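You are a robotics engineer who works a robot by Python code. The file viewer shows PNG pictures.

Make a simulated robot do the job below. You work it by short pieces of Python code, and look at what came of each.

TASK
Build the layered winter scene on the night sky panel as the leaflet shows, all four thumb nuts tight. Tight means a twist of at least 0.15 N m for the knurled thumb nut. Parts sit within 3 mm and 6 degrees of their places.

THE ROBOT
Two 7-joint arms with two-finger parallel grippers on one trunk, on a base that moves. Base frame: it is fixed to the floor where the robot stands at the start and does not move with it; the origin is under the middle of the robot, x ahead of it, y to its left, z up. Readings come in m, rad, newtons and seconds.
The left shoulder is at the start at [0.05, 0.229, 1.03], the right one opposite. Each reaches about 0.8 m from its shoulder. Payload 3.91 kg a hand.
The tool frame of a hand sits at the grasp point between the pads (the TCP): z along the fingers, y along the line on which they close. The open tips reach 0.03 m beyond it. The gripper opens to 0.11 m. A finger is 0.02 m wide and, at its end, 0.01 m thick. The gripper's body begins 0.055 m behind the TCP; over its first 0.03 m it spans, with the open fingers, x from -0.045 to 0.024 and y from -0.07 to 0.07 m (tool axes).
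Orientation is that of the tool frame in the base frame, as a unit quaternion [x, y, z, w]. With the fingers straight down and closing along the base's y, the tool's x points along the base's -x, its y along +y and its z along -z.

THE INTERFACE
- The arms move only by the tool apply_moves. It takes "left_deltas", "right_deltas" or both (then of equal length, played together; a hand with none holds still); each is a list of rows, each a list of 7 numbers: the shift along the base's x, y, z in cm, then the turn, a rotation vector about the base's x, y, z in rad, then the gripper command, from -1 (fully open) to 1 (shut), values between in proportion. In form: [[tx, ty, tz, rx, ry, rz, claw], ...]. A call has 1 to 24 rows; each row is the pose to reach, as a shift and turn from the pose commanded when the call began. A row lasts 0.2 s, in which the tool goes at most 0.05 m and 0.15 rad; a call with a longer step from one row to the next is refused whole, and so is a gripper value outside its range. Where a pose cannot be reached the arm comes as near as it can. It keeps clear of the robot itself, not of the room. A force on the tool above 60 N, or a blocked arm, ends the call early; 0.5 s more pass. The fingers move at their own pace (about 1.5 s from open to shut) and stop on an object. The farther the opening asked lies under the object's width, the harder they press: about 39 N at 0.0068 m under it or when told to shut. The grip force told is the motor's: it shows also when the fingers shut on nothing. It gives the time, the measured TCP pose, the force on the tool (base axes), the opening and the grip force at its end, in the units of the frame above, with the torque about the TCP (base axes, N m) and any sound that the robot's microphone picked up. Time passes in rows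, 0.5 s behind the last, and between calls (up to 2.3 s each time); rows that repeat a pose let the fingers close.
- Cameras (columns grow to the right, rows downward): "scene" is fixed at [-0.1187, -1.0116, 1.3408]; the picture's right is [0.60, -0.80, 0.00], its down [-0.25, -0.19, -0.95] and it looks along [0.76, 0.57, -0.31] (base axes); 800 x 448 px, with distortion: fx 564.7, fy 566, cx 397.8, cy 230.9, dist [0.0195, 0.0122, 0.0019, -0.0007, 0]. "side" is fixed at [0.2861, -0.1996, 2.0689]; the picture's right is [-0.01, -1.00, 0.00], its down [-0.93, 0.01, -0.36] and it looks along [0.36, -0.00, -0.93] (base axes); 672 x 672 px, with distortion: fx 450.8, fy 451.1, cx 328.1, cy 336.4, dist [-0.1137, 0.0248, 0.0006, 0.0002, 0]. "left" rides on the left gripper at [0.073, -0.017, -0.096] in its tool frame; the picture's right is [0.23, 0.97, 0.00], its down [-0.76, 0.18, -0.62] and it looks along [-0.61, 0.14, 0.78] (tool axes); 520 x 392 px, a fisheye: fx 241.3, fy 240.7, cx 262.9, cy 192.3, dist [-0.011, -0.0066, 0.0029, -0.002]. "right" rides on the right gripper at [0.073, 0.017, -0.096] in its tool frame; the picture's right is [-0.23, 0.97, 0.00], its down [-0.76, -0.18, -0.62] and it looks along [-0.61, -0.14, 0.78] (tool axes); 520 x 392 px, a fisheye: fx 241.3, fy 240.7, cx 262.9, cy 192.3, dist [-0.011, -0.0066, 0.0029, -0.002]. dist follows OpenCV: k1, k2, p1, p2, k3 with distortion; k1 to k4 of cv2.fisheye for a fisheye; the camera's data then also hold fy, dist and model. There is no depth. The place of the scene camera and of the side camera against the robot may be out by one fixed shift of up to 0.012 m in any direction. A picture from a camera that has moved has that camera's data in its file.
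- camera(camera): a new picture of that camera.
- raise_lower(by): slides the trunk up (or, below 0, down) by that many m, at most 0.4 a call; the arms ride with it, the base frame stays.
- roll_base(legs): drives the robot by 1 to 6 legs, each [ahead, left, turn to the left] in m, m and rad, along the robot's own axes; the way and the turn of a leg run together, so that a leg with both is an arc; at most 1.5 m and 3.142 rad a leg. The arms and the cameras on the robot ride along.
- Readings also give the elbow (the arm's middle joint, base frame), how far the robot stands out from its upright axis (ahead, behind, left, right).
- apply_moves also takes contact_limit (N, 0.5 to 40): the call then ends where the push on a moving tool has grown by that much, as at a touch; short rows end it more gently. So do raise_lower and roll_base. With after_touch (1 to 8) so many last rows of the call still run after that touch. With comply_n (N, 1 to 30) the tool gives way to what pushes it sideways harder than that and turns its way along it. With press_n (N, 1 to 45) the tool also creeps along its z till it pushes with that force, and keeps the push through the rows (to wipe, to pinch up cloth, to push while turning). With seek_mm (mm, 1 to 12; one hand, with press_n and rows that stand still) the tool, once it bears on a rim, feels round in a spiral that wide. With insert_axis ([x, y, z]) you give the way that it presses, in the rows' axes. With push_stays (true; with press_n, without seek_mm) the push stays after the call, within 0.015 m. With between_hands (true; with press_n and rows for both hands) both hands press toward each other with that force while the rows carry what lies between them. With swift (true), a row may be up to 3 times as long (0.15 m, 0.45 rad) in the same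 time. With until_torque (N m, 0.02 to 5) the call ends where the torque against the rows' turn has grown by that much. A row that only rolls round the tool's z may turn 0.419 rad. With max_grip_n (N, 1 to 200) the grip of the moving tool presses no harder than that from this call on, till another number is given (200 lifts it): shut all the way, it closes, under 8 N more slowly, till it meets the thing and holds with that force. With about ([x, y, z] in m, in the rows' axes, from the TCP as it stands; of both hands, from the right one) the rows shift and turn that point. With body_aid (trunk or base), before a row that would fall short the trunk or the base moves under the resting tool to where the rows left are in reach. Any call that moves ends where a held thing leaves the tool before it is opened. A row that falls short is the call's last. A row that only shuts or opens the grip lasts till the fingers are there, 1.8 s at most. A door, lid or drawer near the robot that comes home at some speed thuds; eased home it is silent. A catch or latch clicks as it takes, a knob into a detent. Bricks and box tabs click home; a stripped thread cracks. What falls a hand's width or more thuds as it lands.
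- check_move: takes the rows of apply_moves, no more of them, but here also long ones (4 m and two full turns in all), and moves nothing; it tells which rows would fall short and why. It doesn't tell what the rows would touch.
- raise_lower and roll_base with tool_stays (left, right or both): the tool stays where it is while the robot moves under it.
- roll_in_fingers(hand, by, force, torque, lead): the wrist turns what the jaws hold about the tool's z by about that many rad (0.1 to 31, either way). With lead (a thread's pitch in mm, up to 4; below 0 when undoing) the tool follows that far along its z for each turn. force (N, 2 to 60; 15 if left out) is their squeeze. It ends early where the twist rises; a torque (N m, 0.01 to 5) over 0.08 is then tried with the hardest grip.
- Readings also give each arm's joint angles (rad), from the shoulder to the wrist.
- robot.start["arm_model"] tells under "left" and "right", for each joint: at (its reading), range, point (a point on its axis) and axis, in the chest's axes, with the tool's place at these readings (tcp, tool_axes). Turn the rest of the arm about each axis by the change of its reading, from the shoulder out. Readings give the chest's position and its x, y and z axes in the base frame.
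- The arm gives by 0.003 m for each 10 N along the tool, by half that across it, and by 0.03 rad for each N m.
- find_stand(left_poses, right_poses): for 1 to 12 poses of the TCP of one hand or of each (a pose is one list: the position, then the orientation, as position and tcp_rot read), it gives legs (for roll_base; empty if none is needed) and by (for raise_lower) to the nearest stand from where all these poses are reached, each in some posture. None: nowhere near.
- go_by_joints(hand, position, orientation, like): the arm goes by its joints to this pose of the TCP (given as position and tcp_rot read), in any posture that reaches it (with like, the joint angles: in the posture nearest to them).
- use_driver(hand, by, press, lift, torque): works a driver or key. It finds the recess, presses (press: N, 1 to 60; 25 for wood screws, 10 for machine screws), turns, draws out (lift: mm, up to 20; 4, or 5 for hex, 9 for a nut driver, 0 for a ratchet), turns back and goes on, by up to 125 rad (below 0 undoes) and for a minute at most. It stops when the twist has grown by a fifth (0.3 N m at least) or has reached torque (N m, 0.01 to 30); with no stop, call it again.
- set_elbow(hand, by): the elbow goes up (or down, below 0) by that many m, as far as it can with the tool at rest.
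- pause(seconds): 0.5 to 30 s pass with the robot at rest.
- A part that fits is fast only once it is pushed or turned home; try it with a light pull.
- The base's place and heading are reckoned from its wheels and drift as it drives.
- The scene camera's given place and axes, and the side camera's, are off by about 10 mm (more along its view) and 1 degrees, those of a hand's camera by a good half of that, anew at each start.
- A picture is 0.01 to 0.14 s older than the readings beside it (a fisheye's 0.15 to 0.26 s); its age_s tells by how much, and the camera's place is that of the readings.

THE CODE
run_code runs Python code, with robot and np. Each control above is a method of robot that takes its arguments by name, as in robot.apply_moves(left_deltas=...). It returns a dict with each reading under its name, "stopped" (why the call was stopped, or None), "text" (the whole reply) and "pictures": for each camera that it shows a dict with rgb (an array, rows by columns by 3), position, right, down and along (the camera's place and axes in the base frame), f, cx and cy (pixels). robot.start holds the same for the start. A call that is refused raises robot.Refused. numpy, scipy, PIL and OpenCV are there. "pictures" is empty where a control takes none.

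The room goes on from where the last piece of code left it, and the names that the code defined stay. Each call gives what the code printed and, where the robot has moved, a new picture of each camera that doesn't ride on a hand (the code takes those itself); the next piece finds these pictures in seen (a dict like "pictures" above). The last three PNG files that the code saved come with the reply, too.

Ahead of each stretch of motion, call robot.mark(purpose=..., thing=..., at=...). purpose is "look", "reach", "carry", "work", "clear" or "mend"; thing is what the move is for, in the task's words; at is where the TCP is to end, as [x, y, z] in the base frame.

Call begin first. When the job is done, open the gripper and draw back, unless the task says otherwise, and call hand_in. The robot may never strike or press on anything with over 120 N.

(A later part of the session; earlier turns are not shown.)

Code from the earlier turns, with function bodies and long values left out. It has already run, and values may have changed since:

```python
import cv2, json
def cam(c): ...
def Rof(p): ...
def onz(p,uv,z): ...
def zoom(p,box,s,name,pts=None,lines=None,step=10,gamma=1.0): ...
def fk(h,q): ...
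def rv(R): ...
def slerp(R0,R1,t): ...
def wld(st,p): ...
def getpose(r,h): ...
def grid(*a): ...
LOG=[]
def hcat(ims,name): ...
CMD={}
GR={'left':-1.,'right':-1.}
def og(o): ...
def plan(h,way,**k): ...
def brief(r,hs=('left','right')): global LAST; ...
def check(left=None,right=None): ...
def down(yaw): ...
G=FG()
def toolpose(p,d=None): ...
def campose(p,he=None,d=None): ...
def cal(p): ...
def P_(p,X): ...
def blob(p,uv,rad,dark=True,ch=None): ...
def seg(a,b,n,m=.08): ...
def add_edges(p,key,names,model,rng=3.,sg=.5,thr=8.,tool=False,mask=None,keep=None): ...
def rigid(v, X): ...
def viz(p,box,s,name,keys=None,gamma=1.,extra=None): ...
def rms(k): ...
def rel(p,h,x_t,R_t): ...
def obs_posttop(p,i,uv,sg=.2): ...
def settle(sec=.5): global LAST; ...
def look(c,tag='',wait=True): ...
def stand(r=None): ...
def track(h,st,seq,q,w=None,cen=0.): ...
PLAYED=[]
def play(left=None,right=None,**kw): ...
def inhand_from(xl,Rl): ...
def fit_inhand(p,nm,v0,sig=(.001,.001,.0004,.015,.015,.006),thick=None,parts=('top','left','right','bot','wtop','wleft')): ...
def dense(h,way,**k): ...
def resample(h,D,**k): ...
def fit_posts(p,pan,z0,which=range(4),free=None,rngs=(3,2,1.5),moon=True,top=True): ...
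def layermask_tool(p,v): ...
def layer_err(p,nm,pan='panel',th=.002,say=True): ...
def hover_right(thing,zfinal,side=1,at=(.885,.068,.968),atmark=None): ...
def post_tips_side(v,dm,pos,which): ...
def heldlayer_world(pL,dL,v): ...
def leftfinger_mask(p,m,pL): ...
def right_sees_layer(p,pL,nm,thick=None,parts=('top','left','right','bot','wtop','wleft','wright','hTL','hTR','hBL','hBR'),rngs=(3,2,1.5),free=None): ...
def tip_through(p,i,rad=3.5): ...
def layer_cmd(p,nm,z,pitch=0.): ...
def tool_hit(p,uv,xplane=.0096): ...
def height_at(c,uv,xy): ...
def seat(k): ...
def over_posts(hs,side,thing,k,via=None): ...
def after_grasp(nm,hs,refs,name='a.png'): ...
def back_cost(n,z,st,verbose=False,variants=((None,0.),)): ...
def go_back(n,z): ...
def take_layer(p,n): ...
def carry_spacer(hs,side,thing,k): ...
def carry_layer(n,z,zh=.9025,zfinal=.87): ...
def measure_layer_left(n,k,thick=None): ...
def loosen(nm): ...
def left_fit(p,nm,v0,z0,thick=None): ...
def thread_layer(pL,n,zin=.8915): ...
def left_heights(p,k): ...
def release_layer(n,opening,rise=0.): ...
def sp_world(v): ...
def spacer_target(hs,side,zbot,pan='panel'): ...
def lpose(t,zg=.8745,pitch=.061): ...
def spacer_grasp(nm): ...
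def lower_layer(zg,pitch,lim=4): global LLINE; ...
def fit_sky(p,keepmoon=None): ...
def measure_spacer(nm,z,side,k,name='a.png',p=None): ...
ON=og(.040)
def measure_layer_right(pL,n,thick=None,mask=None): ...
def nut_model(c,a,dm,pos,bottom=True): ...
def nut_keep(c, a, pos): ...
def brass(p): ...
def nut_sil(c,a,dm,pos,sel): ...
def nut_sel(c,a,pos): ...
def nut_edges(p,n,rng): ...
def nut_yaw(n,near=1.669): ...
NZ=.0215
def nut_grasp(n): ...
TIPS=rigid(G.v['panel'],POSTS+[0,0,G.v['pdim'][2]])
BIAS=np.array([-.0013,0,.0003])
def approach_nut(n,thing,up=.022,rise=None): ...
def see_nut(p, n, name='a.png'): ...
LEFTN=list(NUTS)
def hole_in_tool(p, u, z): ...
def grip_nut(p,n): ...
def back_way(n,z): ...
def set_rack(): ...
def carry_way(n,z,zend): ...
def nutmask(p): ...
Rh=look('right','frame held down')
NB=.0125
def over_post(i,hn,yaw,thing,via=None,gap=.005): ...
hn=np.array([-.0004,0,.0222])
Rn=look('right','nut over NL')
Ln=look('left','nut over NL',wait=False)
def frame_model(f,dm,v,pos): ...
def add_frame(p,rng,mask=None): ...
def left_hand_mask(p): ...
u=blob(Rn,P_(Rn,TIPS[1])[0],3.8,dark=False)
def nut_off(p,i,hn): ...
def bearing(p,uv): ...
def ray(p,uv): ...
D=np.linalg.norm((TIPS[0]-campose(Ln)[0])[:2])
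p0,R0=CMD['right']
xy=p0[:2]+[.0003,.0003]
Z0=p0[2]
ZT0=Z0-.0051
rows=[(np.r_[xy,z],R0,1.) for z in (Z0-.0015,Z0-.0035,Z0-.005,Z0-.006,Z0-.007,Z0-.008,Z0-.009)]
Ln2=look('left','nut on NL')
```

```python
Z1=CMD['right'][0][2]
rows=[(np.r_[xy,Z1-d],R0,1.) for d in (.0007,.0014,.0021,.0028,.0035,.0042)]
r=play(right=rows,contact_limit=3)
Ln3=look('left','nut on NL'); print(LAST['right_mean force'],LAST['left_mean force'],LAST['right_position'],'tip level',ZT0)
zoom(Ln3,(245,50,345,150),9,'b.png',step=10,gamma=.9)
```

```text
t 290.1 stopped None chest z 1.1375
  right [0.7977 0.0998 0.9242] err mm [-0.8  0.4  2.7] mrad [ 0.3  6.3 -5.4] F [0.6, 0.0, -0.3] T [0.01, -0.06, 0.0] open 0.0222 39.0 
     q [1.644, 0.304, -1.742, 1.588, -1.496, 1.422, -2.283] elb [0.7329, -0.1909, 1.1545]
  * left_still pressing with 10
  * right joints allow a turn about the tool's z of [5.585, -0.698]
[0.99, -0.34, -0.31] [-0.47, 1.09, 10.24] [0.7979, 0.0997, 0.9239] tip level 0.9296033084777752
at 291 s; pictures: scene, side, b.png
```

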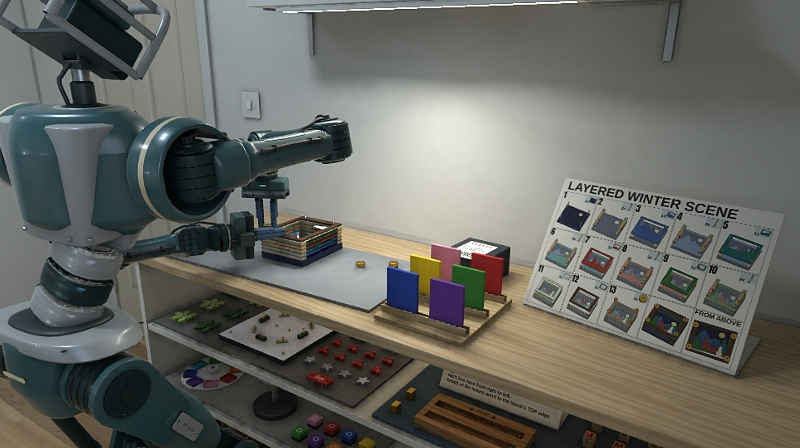

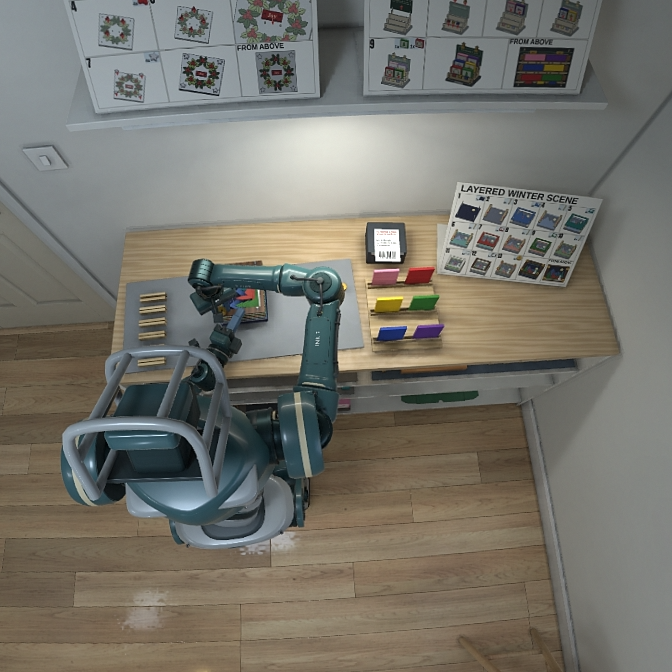

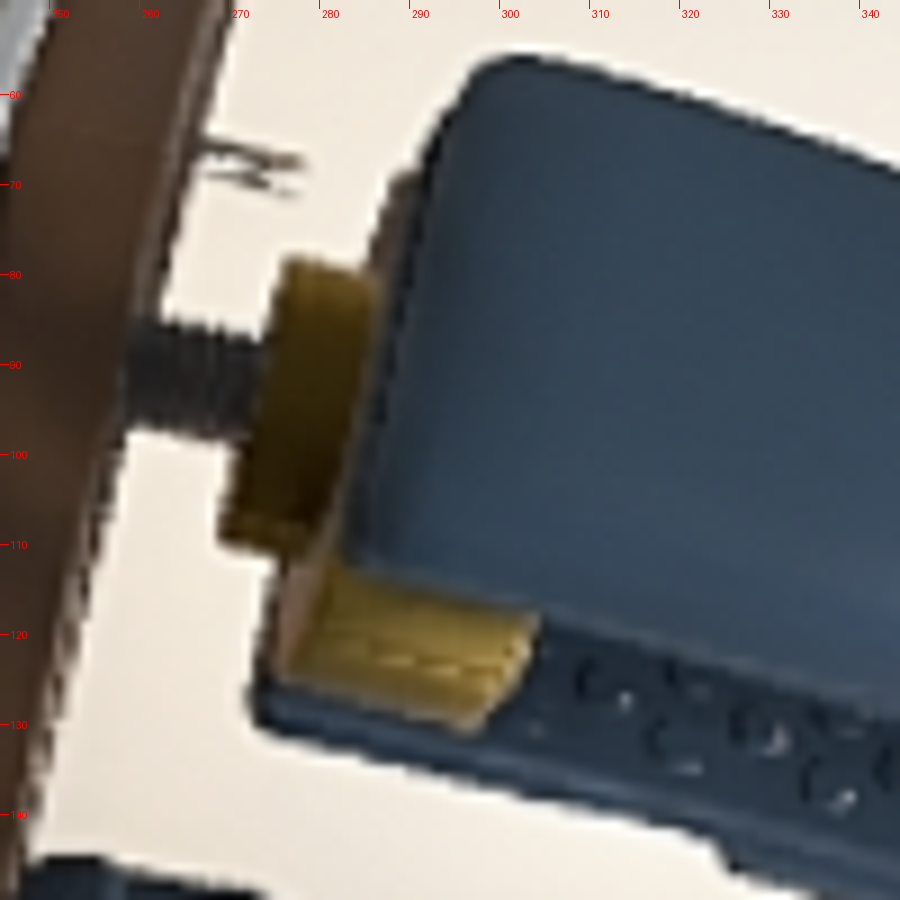

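```python
Z1=CMD['right'][0][2]
rows=[(np.r_[xy,Z1-d],R0,1.) for d in np.arange(1,9)*.0007]
r=play(right=rows,contact_limit=3); print(r['text'][-400:])
Ln3=look('left','nut on NL'); print(LAST['right_mean force'],LAST['left_mean force'],LAST['right_position'],'tip level',ZT0)
zoom(Ln3,(245,50,345,150),9,'b.png',step=10,gamma=.9)
```

```text
t 292.2 stopped stopped in row 5 (right hand): the force on the tool changed by as much as was asked; the commanded pose now lies on the row's line, as far along as the tool got chest z 1.1375
  right [0.7961 0.0991 0.9222] err mm [0. 0. 0.] mrad [0. 0. 0.] F [0.8, -0.6, 0.2] T [-0.08, -0.04, 0.0] open 0.0222 38.7 
     q [1.641, 0.302, -1.744, 1.587, -1.499, 1.421, -2.283] elb [0.7314, -0.1902, 1.1558]
  * left_still pressing with 10
  * right joints allow a turn about the tool's z of [5.585, -0.698]
  * stopped in row 5 (right hand) the force on the tool changed by as much as was asked; the commanded pose now lies on the row's line, as far along as the tool got
 up): [-0.358, 0.145]
robot x, y, heading: [0.3398, 0.0592, 0.138]
stands out: [0.504, 0.295, 0.37, 0.363]
chest position: [0.3414, 0.0597, 1.1375]
chest axes: [[0.9902, 0.1396, 0.0005], [-0.1396, 0.9902, -0.0003], [-0.0005, 0.0002, 1.0]]
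stopped in row 5 (right hand): the force on the tool changed by as much as was asked; the commanded pose now lies on the row's line, as far along as the tool got
[2.08, 0.01, -0.77] [-0.84, 1.53, 9.82] [0.7961, 0.0991, 0.9222] tip level 0.9296033084777752
at 293 s; pictures: scene, side, b.png
```

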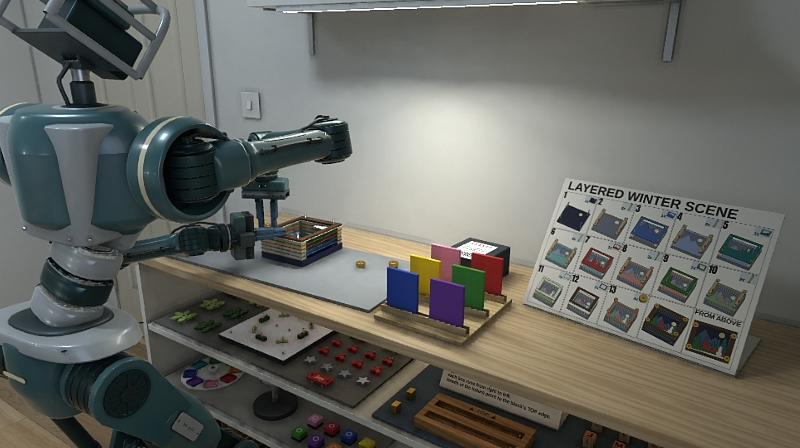

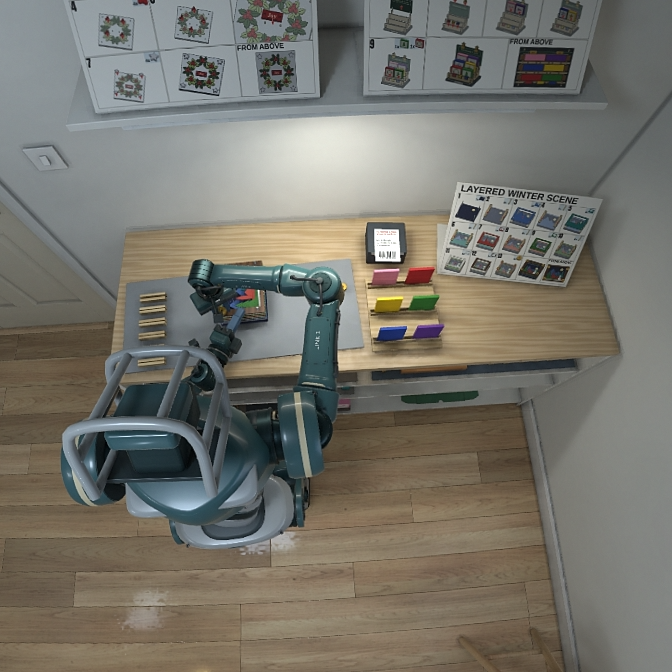

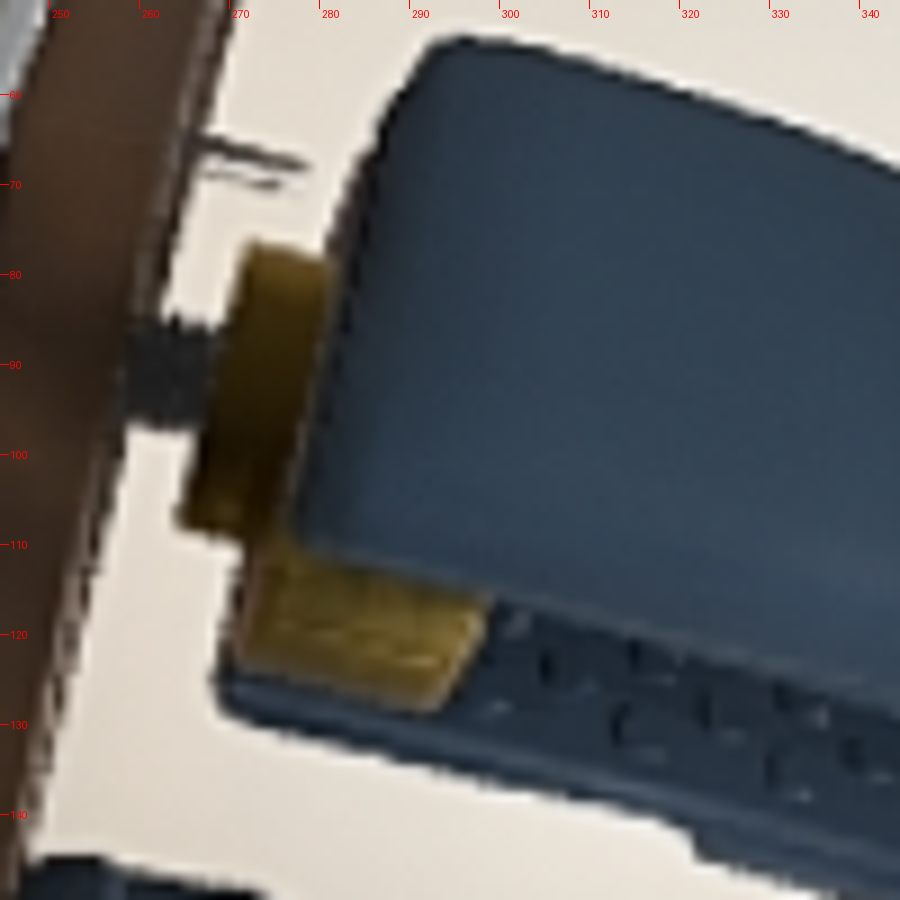

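```python
def upd(r,h='right'):
    brief(r,[h]); CMD[h]=list(getpose(r,h))
def collar_u(p):
    # picture column of the collar's lower face, at the post's side
    q=brass(p)['rgb'][:,:,0].astype(float); out=[]
    for v in(80,82,103,105):
        row=q[v,250:310]; i=np.argmax(row>150); out.append(250+i-1+(150-row[i-1])/(row[i]-row[i-1]))
    return np.round(out,1)
robot.mark(purpose='work',thing='screw the first thumb nut on, near left post',at=[float(v) for v in TIPS[0]+[0,0,.0235]])
n=13; rows=[[.02,0,0,0,0,0,1.]]*2+[[.02+.04*k/n,.02*k/n,0,0,0,-.4*k,1.] for k in range(1,n+1)]
r=robot.apply_moves(right_deltas=rows,press_n=3,until_torque=.1); upd(r); print(r['text'][-500:])
Ln4=look('left','nut NL stroke 1'); print(LAST['right_mean force'],LAST['right_wrist_torque'],LAST['left_mean force'],LAST['right_position'])
print(collar_u(Ln3),collar_u(Ln4))
zoom(Ln4,(245,50,345,150),9,'b.png',step=10,gamma=.9)
```

```text
t 296.6 stopped None chest z 1.1375
  right [0.7978 0.0998 0.9215] err mm [ 1.7  0.7 -0.7] mrad [  -3.7    2.1 1088.5] F [1.9, -2.0, 5.1] T [-0.02, 0.05, 0.02] open 0.0222 38.7 
     q [1.682, 0.29, -1.799, 1.585, -1.466, 1.382, 2.913] elb [0.7313, -0.1891, 1.1664]
  * left_still pressing with 10
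  * right joints allow a turn about the tool's z of [0.0, -5.76]
 [-0.02, 0.05, 0.02]
right_opening: 0.0222
right_finger_force: 38.7
right_joint angles: [1.682, 0.29, -1.799, 1.585, -1.466, 1.382, 2.913]
right_elbow: [0.7313, -0.1891, 1.1664]
right joints allow a turn about the tool's z of: [0.0, -5.76]
trunk travel left (down, up): [-0.358, 0.145]
robot x, y, heading: [0.3398, 0.0592, 0.138]
stands out: [0.514, 0.295, 0.369, 0.361]
chest position: [0.341, 0.0596, 1.1375]
chest axes: [[0.9902, 0.1395, 0.001], [-0.1395, 0.9902, -0.0002], [-0.001, 0.0001, 1.0]]
[2.3, -0.79, 2.81] [0.01, 0.02, -0.02] [-0.37, 1.63, 10.98] [0.7977, 0.0998, 0.9215]
[251.2 250.9 249.9 250. ] [249.9 249.9 250.  253.1]
at 297 s; pictures: scene, side, b.png
```

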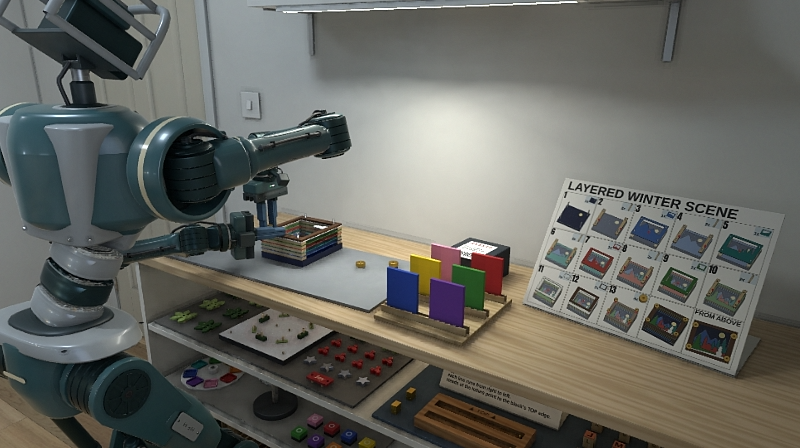

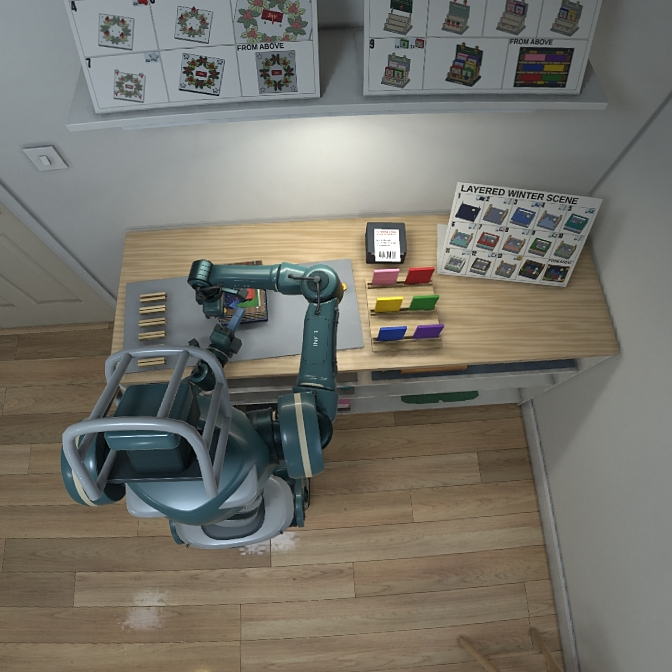

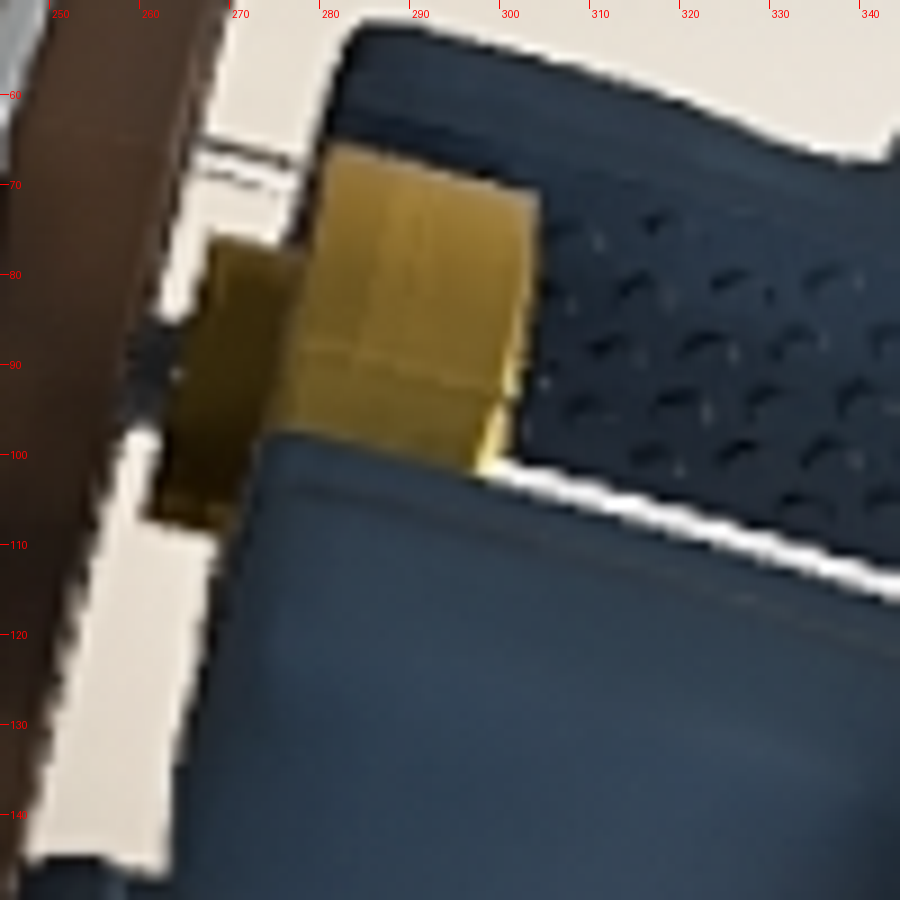

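```python
r=robot.roll_in_fingers(hand='right',by=22,force=15,torque=.25,lead=1.0); print(r['text']); upd(r)
Ln5=look('left','nut NL tight'); print(LAST['right_mean force'],LAST['left_mean force'])
zoom(Ln5,(245,50,345,150),9,'b.png',step=10,gamma=.9)
```

```text
time_s: 362.8
left_position: [0.7753, 0.0563, 0.8955]
left_tcp_rot: [0.606, 0.399, 0.379, 0.574]
left_contact_force: [0.1, 0.6, 10.4]
left_mean force: [-0.08, 0.58, 10.34]
left_still pressing with: 10
left_wrist_torque: [-0.14, -0.25, -0.01]
left_opening: 0.0001
left_finger_force: 26.2
left_joint angles: [0.316, 0.309, -1.114, 1.965, -0.764, -0.712, -0.438]
left_elbow: [0.4494, 0.3858, 0.8509]
right_position: [0.7971, 0.099, 0.9195]
right_tcp_rot: [0.839, -0.544, 0.0, 0.0]
right_contact_force: [0.5, 0.1, 0.1]
right_mean force: [-0.45, -0.37, 0.06]
right_wrist_torque: [-0.01, -0.01, -0.02]
right_opening: 0.0356
right_finger_force: 0.0
right_joint angles: [1.391, 0.305, -1.422, 1.587, -1.738, 1.667, 2.55]
right_elbow: [0.7288, -0.1925, 1.0858]
trunk travel left (down, up): [-0.358, 0.145]
robot x, y, heading: [0.3398, 0.0592, 0.138]
stands out: [0.517, 0.295, 0.369, 0.363]
chest position: [0.3413, 0.0608, 1.1359]
chest axes: [[0.9902, 0.1395, 0.0008], [-0.1395, 0.9902, -0.0002], [-0.0008, 0.0001, 1.0]]
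fingers rolled: 18.5
strokes: 7
t 362.8 stopped None chest z 1.1359
  right [0.7971 0.099  0.9195] err mm [-0.7 -0.8 -2. ] mrad [ 10.    0.7 349.6] F [0.5, 0.1, 0.1] T [-0.01, -0.01, -0.02] open 0.0356 0.0 
     q [1.391, 0.305, -1.422, 1.587, -1.738, 1.667, 2.55] elb [0.7288, -0.1925, 1.0858]
  * left_mean force [-0.08, 0.58, 10.34]
  * left_still pressing with 10
  * right_mean force [-0.45, -0.37, 0.06]
  * fingers rolled 18.5
  * strokes 7
[-0.08, -0.13, 0.22] [-0.25, 0.56, 10.06]
at 363 s; pictures: scene, side, b.png
```

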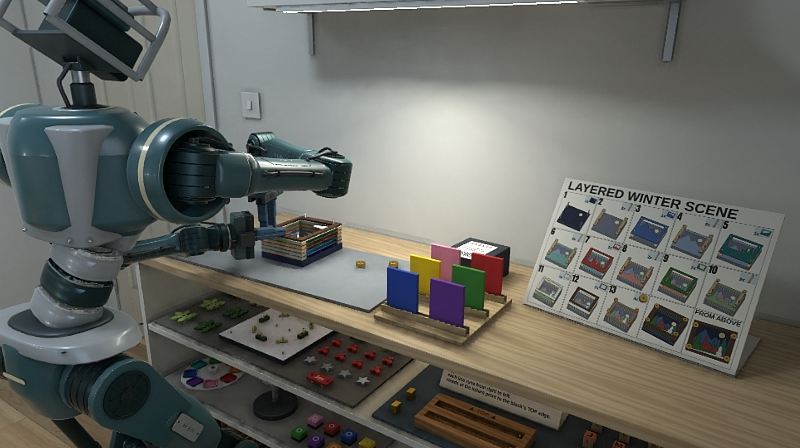

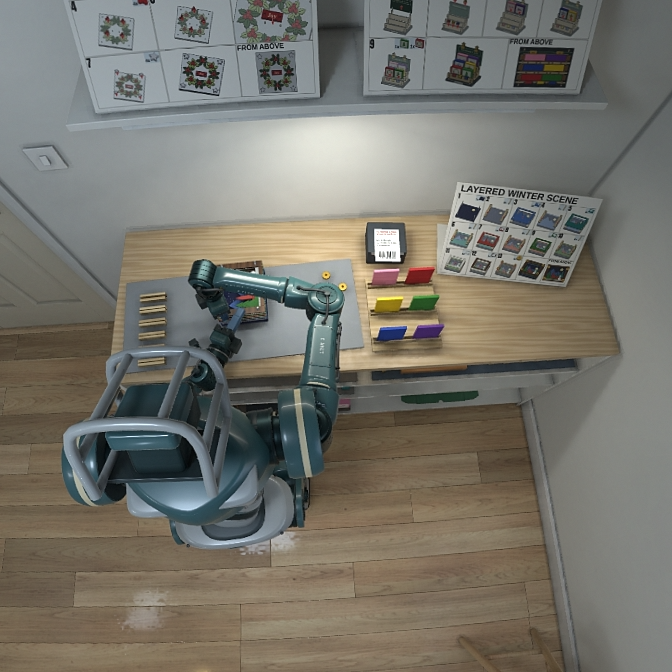

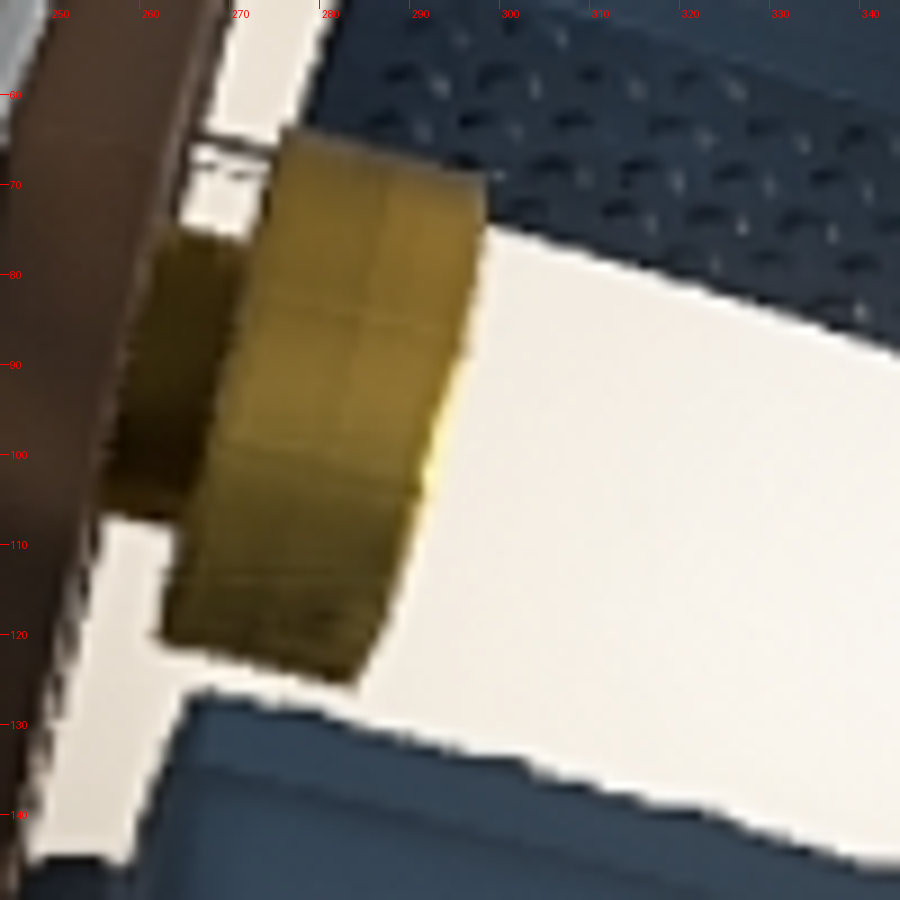

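```python
r=robot.roll_in_fingers(hand='right',by=6.3,force=15,torque=.25,lead=1.0); upd(r); print(r['text'][-420:])
Ln6=look('left','nut NL tight'); print(LAST['right_mean force'],LAST['left_mean force'])
zoom(Ln6,(245,50,345,150),7,'b.png',step=10,gamma=.9)
```

```text
t 395.9 stopped the twist at the wrist rose to the torque asked for chest z 1.1359
  right [0.7966 0.0993 0.9217] err mm [-0.5  0.3  2.2] mrad [  -1.4   -2.1 2302.6] F [-0.1, -0.4, -0.1] T [0.0, 0.01, 0.01] open 0.0364 0.1 
     q [1.447, 0.314, -1.494, 1.593, -1.689, 1.613, 0.26] elb [0.7319, -0.1937, 1.101]
  * left_mean force [0.21, 0.15, 10.31]
  * left_still pressing with 10
  * right_mean force [-0.02, -0.3, 0.06]
  * fingers rolled 3.892
  * strokes 4
93, -1.689, 1.613, 0.26]
right_elbow: [0.7319, -0.1937, 1.101]
trunk travel left (down, up): [-0.356, 0.147]
robot x, y, heading: [0.3398, 0.0592, 0.138]
stands out: [0.534, 0.295, 0.369, 0.364]
chest position: [0.3413, 0.0609, 1.1359]
chest axes: [[0.9902, 0.1395, 0.0008], [-0.1395, 0.9902, -0.0002], [-0.0008, 0.0001, 1.0]]
fingers rolled: 3.892
strokes: 4
stopped: the twist at the wrist rose to the torque asked for
[-0.33, -0.1, -0.19] [0.29, 0.04, 10.37]
at 396 s; pictures: scene, side, b.png
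```

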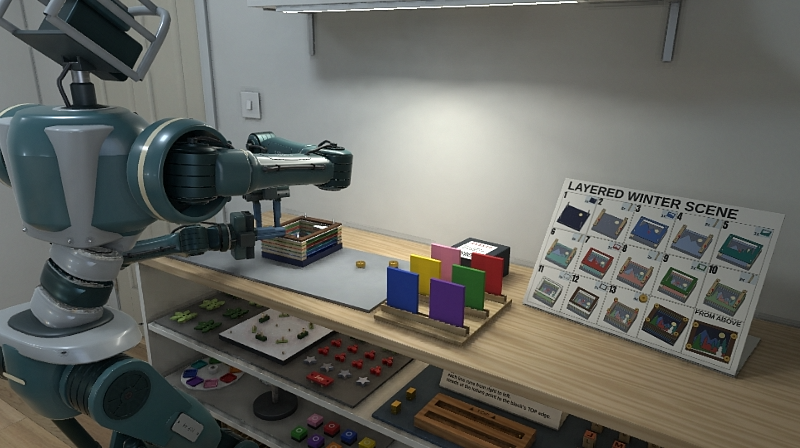

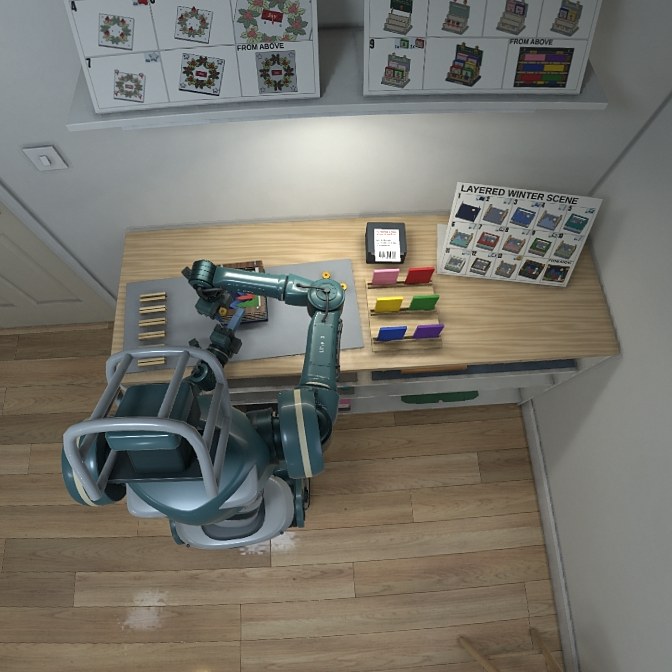

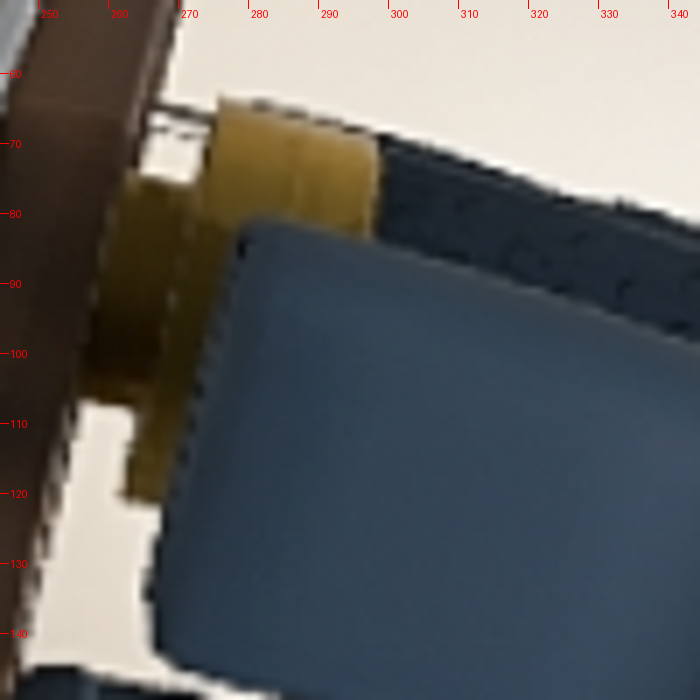

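```python
GR['right']=og(LAST['right_opening']); print(np.arctan2(CMD['right'][1][1,0],CMD['right'][1][0,0]))
# the commanded pose lies a little ahead of the reading in x
CMD['right'][0]=CMD['right'][0]-BIAS
YAWN={'nutA':2.5,'nut':2.3,'nutC':2.3}
def nut_yaw(n):
    y=G.v['a'+n][0]+np.pi/12; return y+np.round((YAWN[n]-y)/(np.pi/6))*np.pi/6
def approach_nut(n,thing,up=.022,rise=.955,go=True):
    x,R=nut_grasp(n); p0,R0=CMD['right']; end=x+[0,0,up]-BIAS
    way=[(np.r_[p0[:2],rise],R0,GR['right'],.012),(np.r_[end[:2]+(p0[:2]-end[:2])*.15,.945],slerp(R0,R,.85),ON,.04),(end,R,ON)]
    s=plan('right',way,vmax=.038); s=s[:-1]+[(end+(s[-2][0]-end)*.3,R,ON),s[-1]]
    Q=track('right',stand(),s,LAST['right_joint angles']); print(len(s),Q[-1].round(2),'elbow',wld(stand(),fk('right',Q[-1])[2][3]))
    t=check(right=s); assert 'every row' in t,t
    if not go: return s
    robot.mark(purpose='reach',thing=thing,at=[float(v) for v in x])
    r=play(right=s); assert not r['stopped']
    return look('right','above '+n)
s=approach_nut('nutA','second thumb nut',go=False)
for a in s: print(a[0],round(np.arctan2(a[1][1,0],a[1][0,0]),2))
```

```text
1.1521647208369883
15 [ 1.36  0.79 -1.52  1.45 -1.7   1.46 -1.7 ] elbow [ 0.6772 -0.3327  1.089 ]
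[0.7979 0.0993 0.9376] 1.15
[0.803  0.0876 0.9544] 1.22
[0.8118 0.0672 0.9534] 1.34
[0.8205 0.0469 0.9523] 1.46
[0.8293 0.0266 0.9513] 1.58
[0.8381 0.0063 0.9503] 1.7
[ 0.8469 -0.014   0.9492] 1.81
[ 0.8557 -0.0343  0.9482] 1.93
[ 0.8645 -0.0546  0.9472] 2.05
[ 0.8733 -0.0749  0.9461] 2.17
[ 0.882  -0.0952  0.936 ] 2.29
[ 0.8897 -0.1129  0.907 ] 2.39
[ 0.8951 -0.1253  0.8774] 2.47
[ 0.8969 -0.1297  0.8671] 2.5
[ 0.8977 -0.1315  0.8627] 2.5
at 396 s; pictures: scene, side
```

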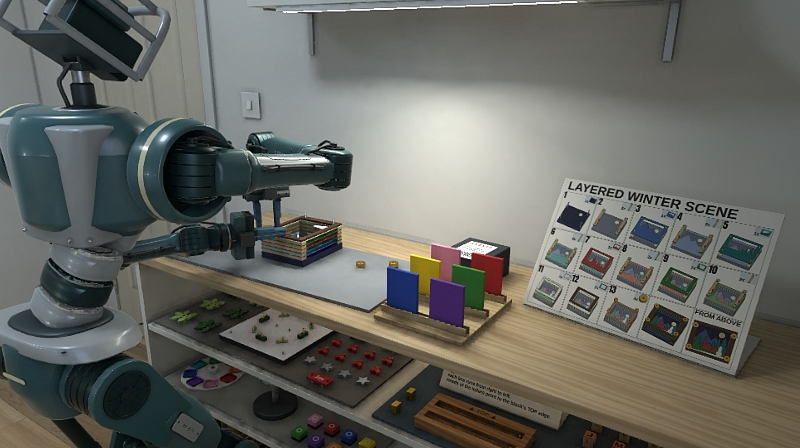

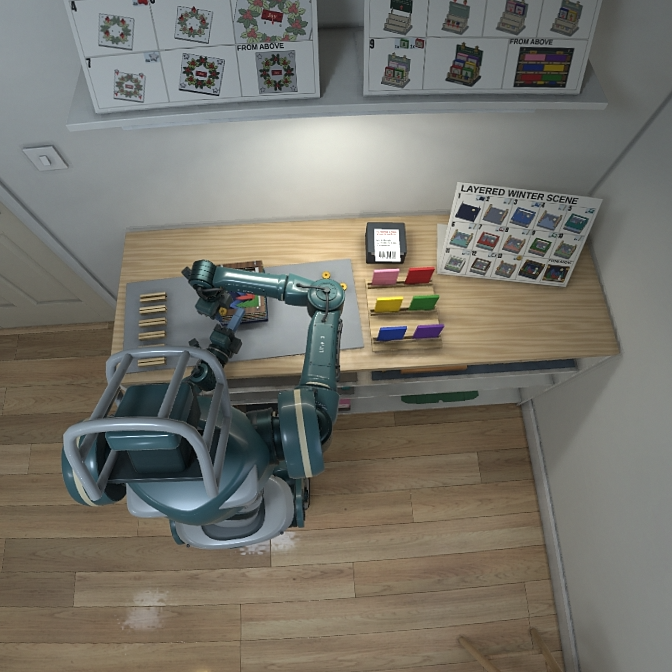

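```python
pn=approach_nut('nutA','second thumb nut'); see_nut(pn,'nutA')
```

```text
15 [ 1.36  0.79 -1.52  1.45 -1.7   1.46 -1.7 ] elbow [ 0.6772 -0.3327  1.089 ]
t 399.8 stopped None chest z 1.1359
  right [ 0.8974 -0.1314  0.8621] err mm [-0.3  0.1 -0.6] mrad [-1.3  2.5 -2.6] F [0.5, 0.8, -0.4] T [0.02, -0.01, 0.01] open 0.0406 0.1 
     q [1.351, 0.794, -1.504, 1.456, -1.712, 1.466, -1.693] elb [0.6769, -0.3328, 1.0856]
  * left_still pressing with 10
  * right joints allow a turn about the tool's z of [4.712, -1.222]
hole pred [251.3234 142.9624] seen [251.8661 141.9236]
nutA [ 0.8964 -0.1315  0.8195] angle [0.1449] yaw 2.5011097326976355 in tool mm [ 0.4558 -0.3691 42.7976] tool-cmd [-0.7828  0.0318 -0.3932] (36, 0.62)
at 400 s; pictures: scene, side, a.png
```

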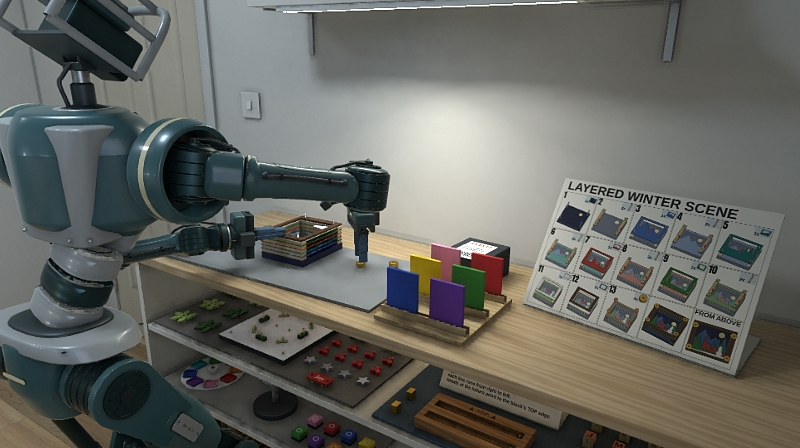

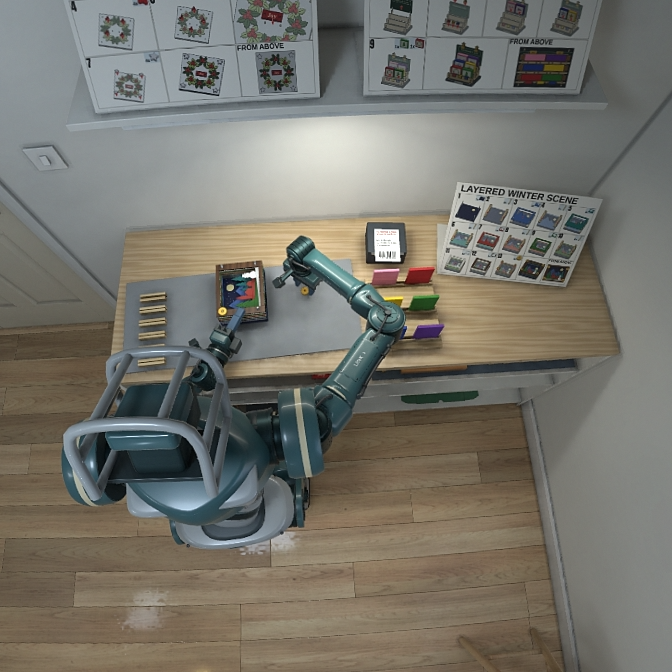

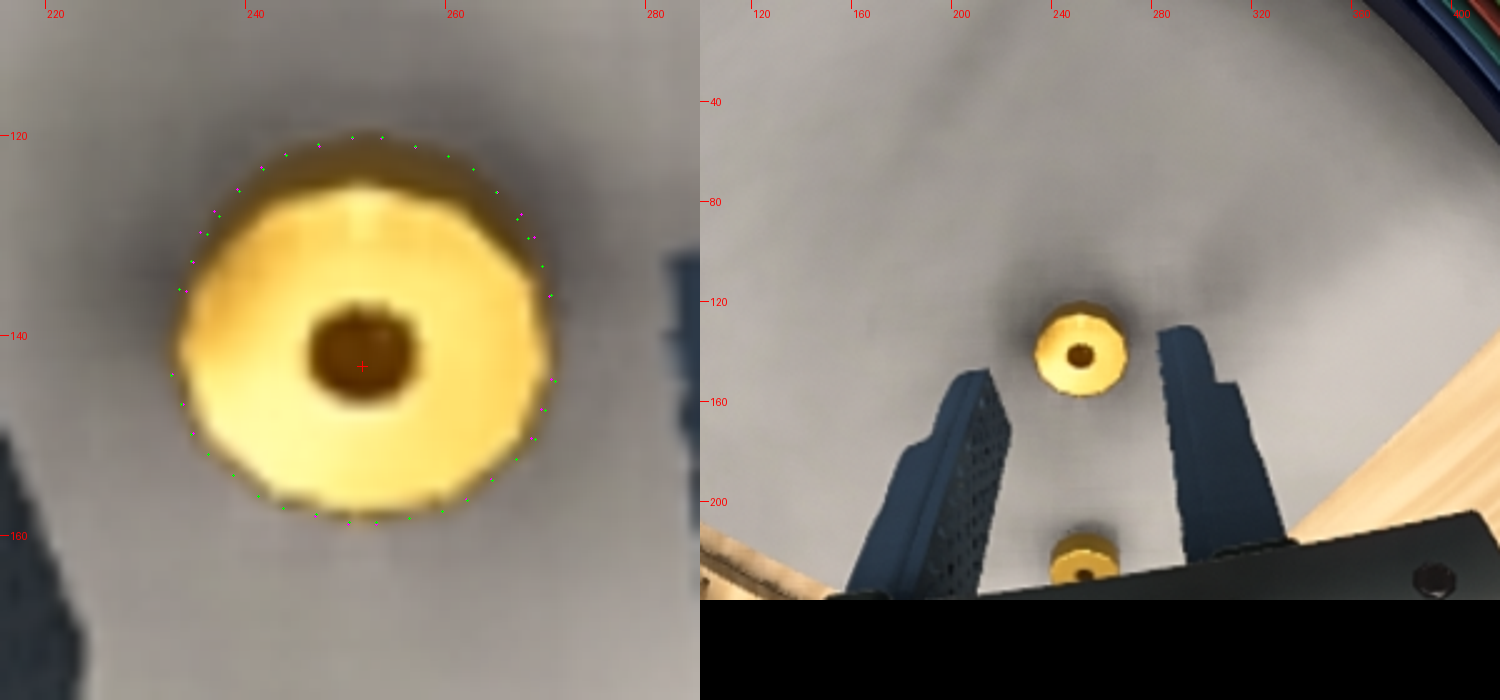

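```python
def grip_nut(p,n):
    x,R=toolpose(p); l=R.T@(G.v[n]-x); dist=np.linalg.norm(G.v[n]-campose(p)[0]); b=blob(p,P_(p,G.v[n])[0],1.+241*.004/dist)+[0,.45]
    l2=hole_in_tool(p,b,l[2]); print('by outline',l*1e3,'by hole',l2*1e3); c=x+R@(.6*l+.4*l2)
    xg,Rg=rel(p,'right',c+[0,0,NZ],down(nut_yaw(n))); print('shift',(xg-CMD['right'][0])*1e3,rv(Rg@CMD['right'][1].T)*1e3)
    s=plan('right',[(xg,Rg,ON)],vmax=.014); s=s[:-1]+[(xg+(s[-2][0]-xg)*.3,Rg,ON),s[-1],s[-1],(xg,Rg,1.)]
    r=play(right=s); LEFTN.remove(n); assert not r['stopped'] and .021<r['right_opening']<.0255
def carry_nut(i,yaw,thing):
    p0,R0=CMD['right']; R=down(yaw); x=TIPS[i]
    via=[(np.r_[p0[:2],p0[2]+.04],R0,1.,.03),(np.r_[p0[:2]+(x[:2]-p0[:2])*.3,.955],slerp(R0,R,.45),1.,.04)]
    over_post(i,np.array([0,0,.0222]),yaw,thing,via)
    p=look('right','nut over %d'%i); q=look('left','nut over %d'%i,wait=False); print(LAST['left_mean force'])
    p['mask']=nutmask(p); p['mask']=left_hand_mask(p); return p,q
grip_nut(pn,'nutA')
Rn,Ln=carry_nut(3,3.39,'second thumb nut onto the far right post')
zoom(Rn,(100,0,460,240),3.5,'a.png',step=20,pts=P_(Rn,TIPS)); zoom(Ln,(255,40,315,100),14,'b.png',step=10,gamma=.9)
```

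```text
by outline [ 0.4558 -0.3691 42.7976] by hole [ 0.9988 -0.1218 42.7976]
shift [ -0.6331   0.1799 -21.2987] [0.2027 1.5682 4.5338]
t 401.8 stopped None chest z 1.1359
  right [ 0.8951 -0.1315  0.8406] err mm [-2.  -0.1 -0.8] mrad [-2.7 -2.8  1.1] F [0.6, -0.1, 1.3] T [-0.01, -0.03, 0.03] open 0.023 38.8 
     q [1.316, 0.784, -1.517, 1.438, -1.735, 1.424, -1.702] elb [0.6786, -0.3305, 1.0788]
  * left_mean force [-0.1, 0.22, 10.24]
  * left_still pressing with 10
  * right_mean force [0.11, 0.17, 0.3]
  * right joints allow a turn about the tool's z of [4.712, -1.222]
11 [ 1.51  0.29 -1.49  0.94 -1.65  1.59 -2.6 ]
t 403.6 stopped stopped in row 7 (right hand): the held thing left the tool; the commanded pose is now the measured one chest z 1.1359
  right [ 0.9181 -0.0783  0.9492] err mm [0. 0. 0.] mrad [0. 0. 0.] F [-0.6, -0.1, 0.0] T [-0.01, 0.01, 0.0] open 0.0 28.0 
     q [1.503, 0.639, -1.454, 1.354, -1.644, 1.634, -2.075] elb [0.7028, -0.2901, 1.1215]
  * left_still pressing with 10
  * right joints allow a turn about the tool's z of [5.061, -0.873]
  * stopped in row 7 (right hand) the held thing left the tool; the commanded pose is now the measured one
Traceback (most recent call last):
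  File "code139", line 14, in <module>
    Rn,Ln=carry_nut(3,3.39,'second thumb nut onto the far right post')
          ~~~~~~~~~^^^^^^^^^^^^^^^^^^^^^^^^^^^^^^^^^^^^^^^^^^^^^^^^^^^
  File "code139", line 10, in carry_nut
    over_post(i,np.array([0,0,.0222]),yaw,thing,via)
    ~~~~~~~~~^^^^^^^^^^^^^^^^^^^^^^^^^^^^^^^^^^^^^^^
  File "code129", line 9, in over_post
    r=play(right=s); assert not r['stopped']; return r
                            ^^^^^^^^^^^^^^^^
AssertionError
at 404 s; pictures: scene, side
```

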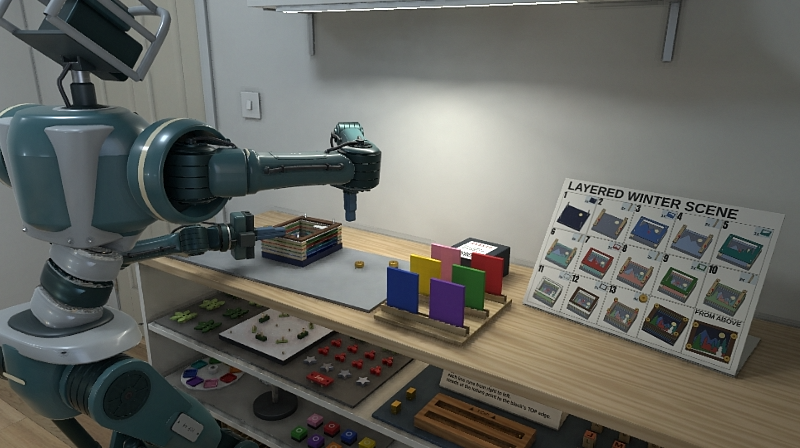

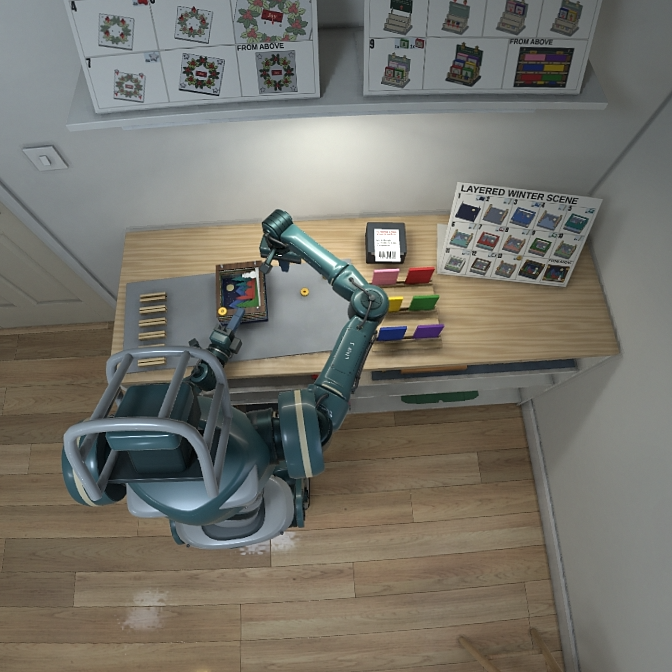

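```python
print(LOG[-1]['text'][-300:]); GR['right']=1.
pm=look('right','nut slipped'); u=P_(pm,G.v['nutA'])[0]; print(u)
hcat([zoom(pm,(u[0]-30,u[1]-30,u[0]+30,u[1]+30),10,None,pts=[u]),zoom(pm,(60,0,460,260),2.3,None,step=40)],'a.png')
zoom(cam('scene'),(345,250,415,280),16,'b.png')
for pl in PLAYED[-1:]:
    for a in pl['seq']: print(a[0],a[2])
```

```text
[0.3398, 0.0592, 0.138]
stands out: [0.598, 0.295, 0.369, 0.463]
chest position: [0.3414, 0.0612, 1.1359]
chest axes: [[0.9902, 0.1395, 0.0005], [-0.1395, 0.9902, -0.0006], [-0.0006, 0.0005, 1.0]]
stopped in row 7 (right hand): the held thing left the tool; the commanded pose is now the measured one
[199.5749 107.9438]
[ 0.8976 -0.1315  0.8574] 0.2727272727272727
[ 0.8973 -0.1314  0.8467] 0.2727272727272727
[ 0.8972 -0.1314  0.843 ] 0.2727272727272727
[ 0.8971 -0.1314  0.8414] 0.2727272727272727
[ 0.8971 -0.1314  0.8414] 0.2727272727272727
[ 0.8971 -0.1314  0.8414] 1.0
at 404 s; pictures: scene, side, a.png, b.png
```

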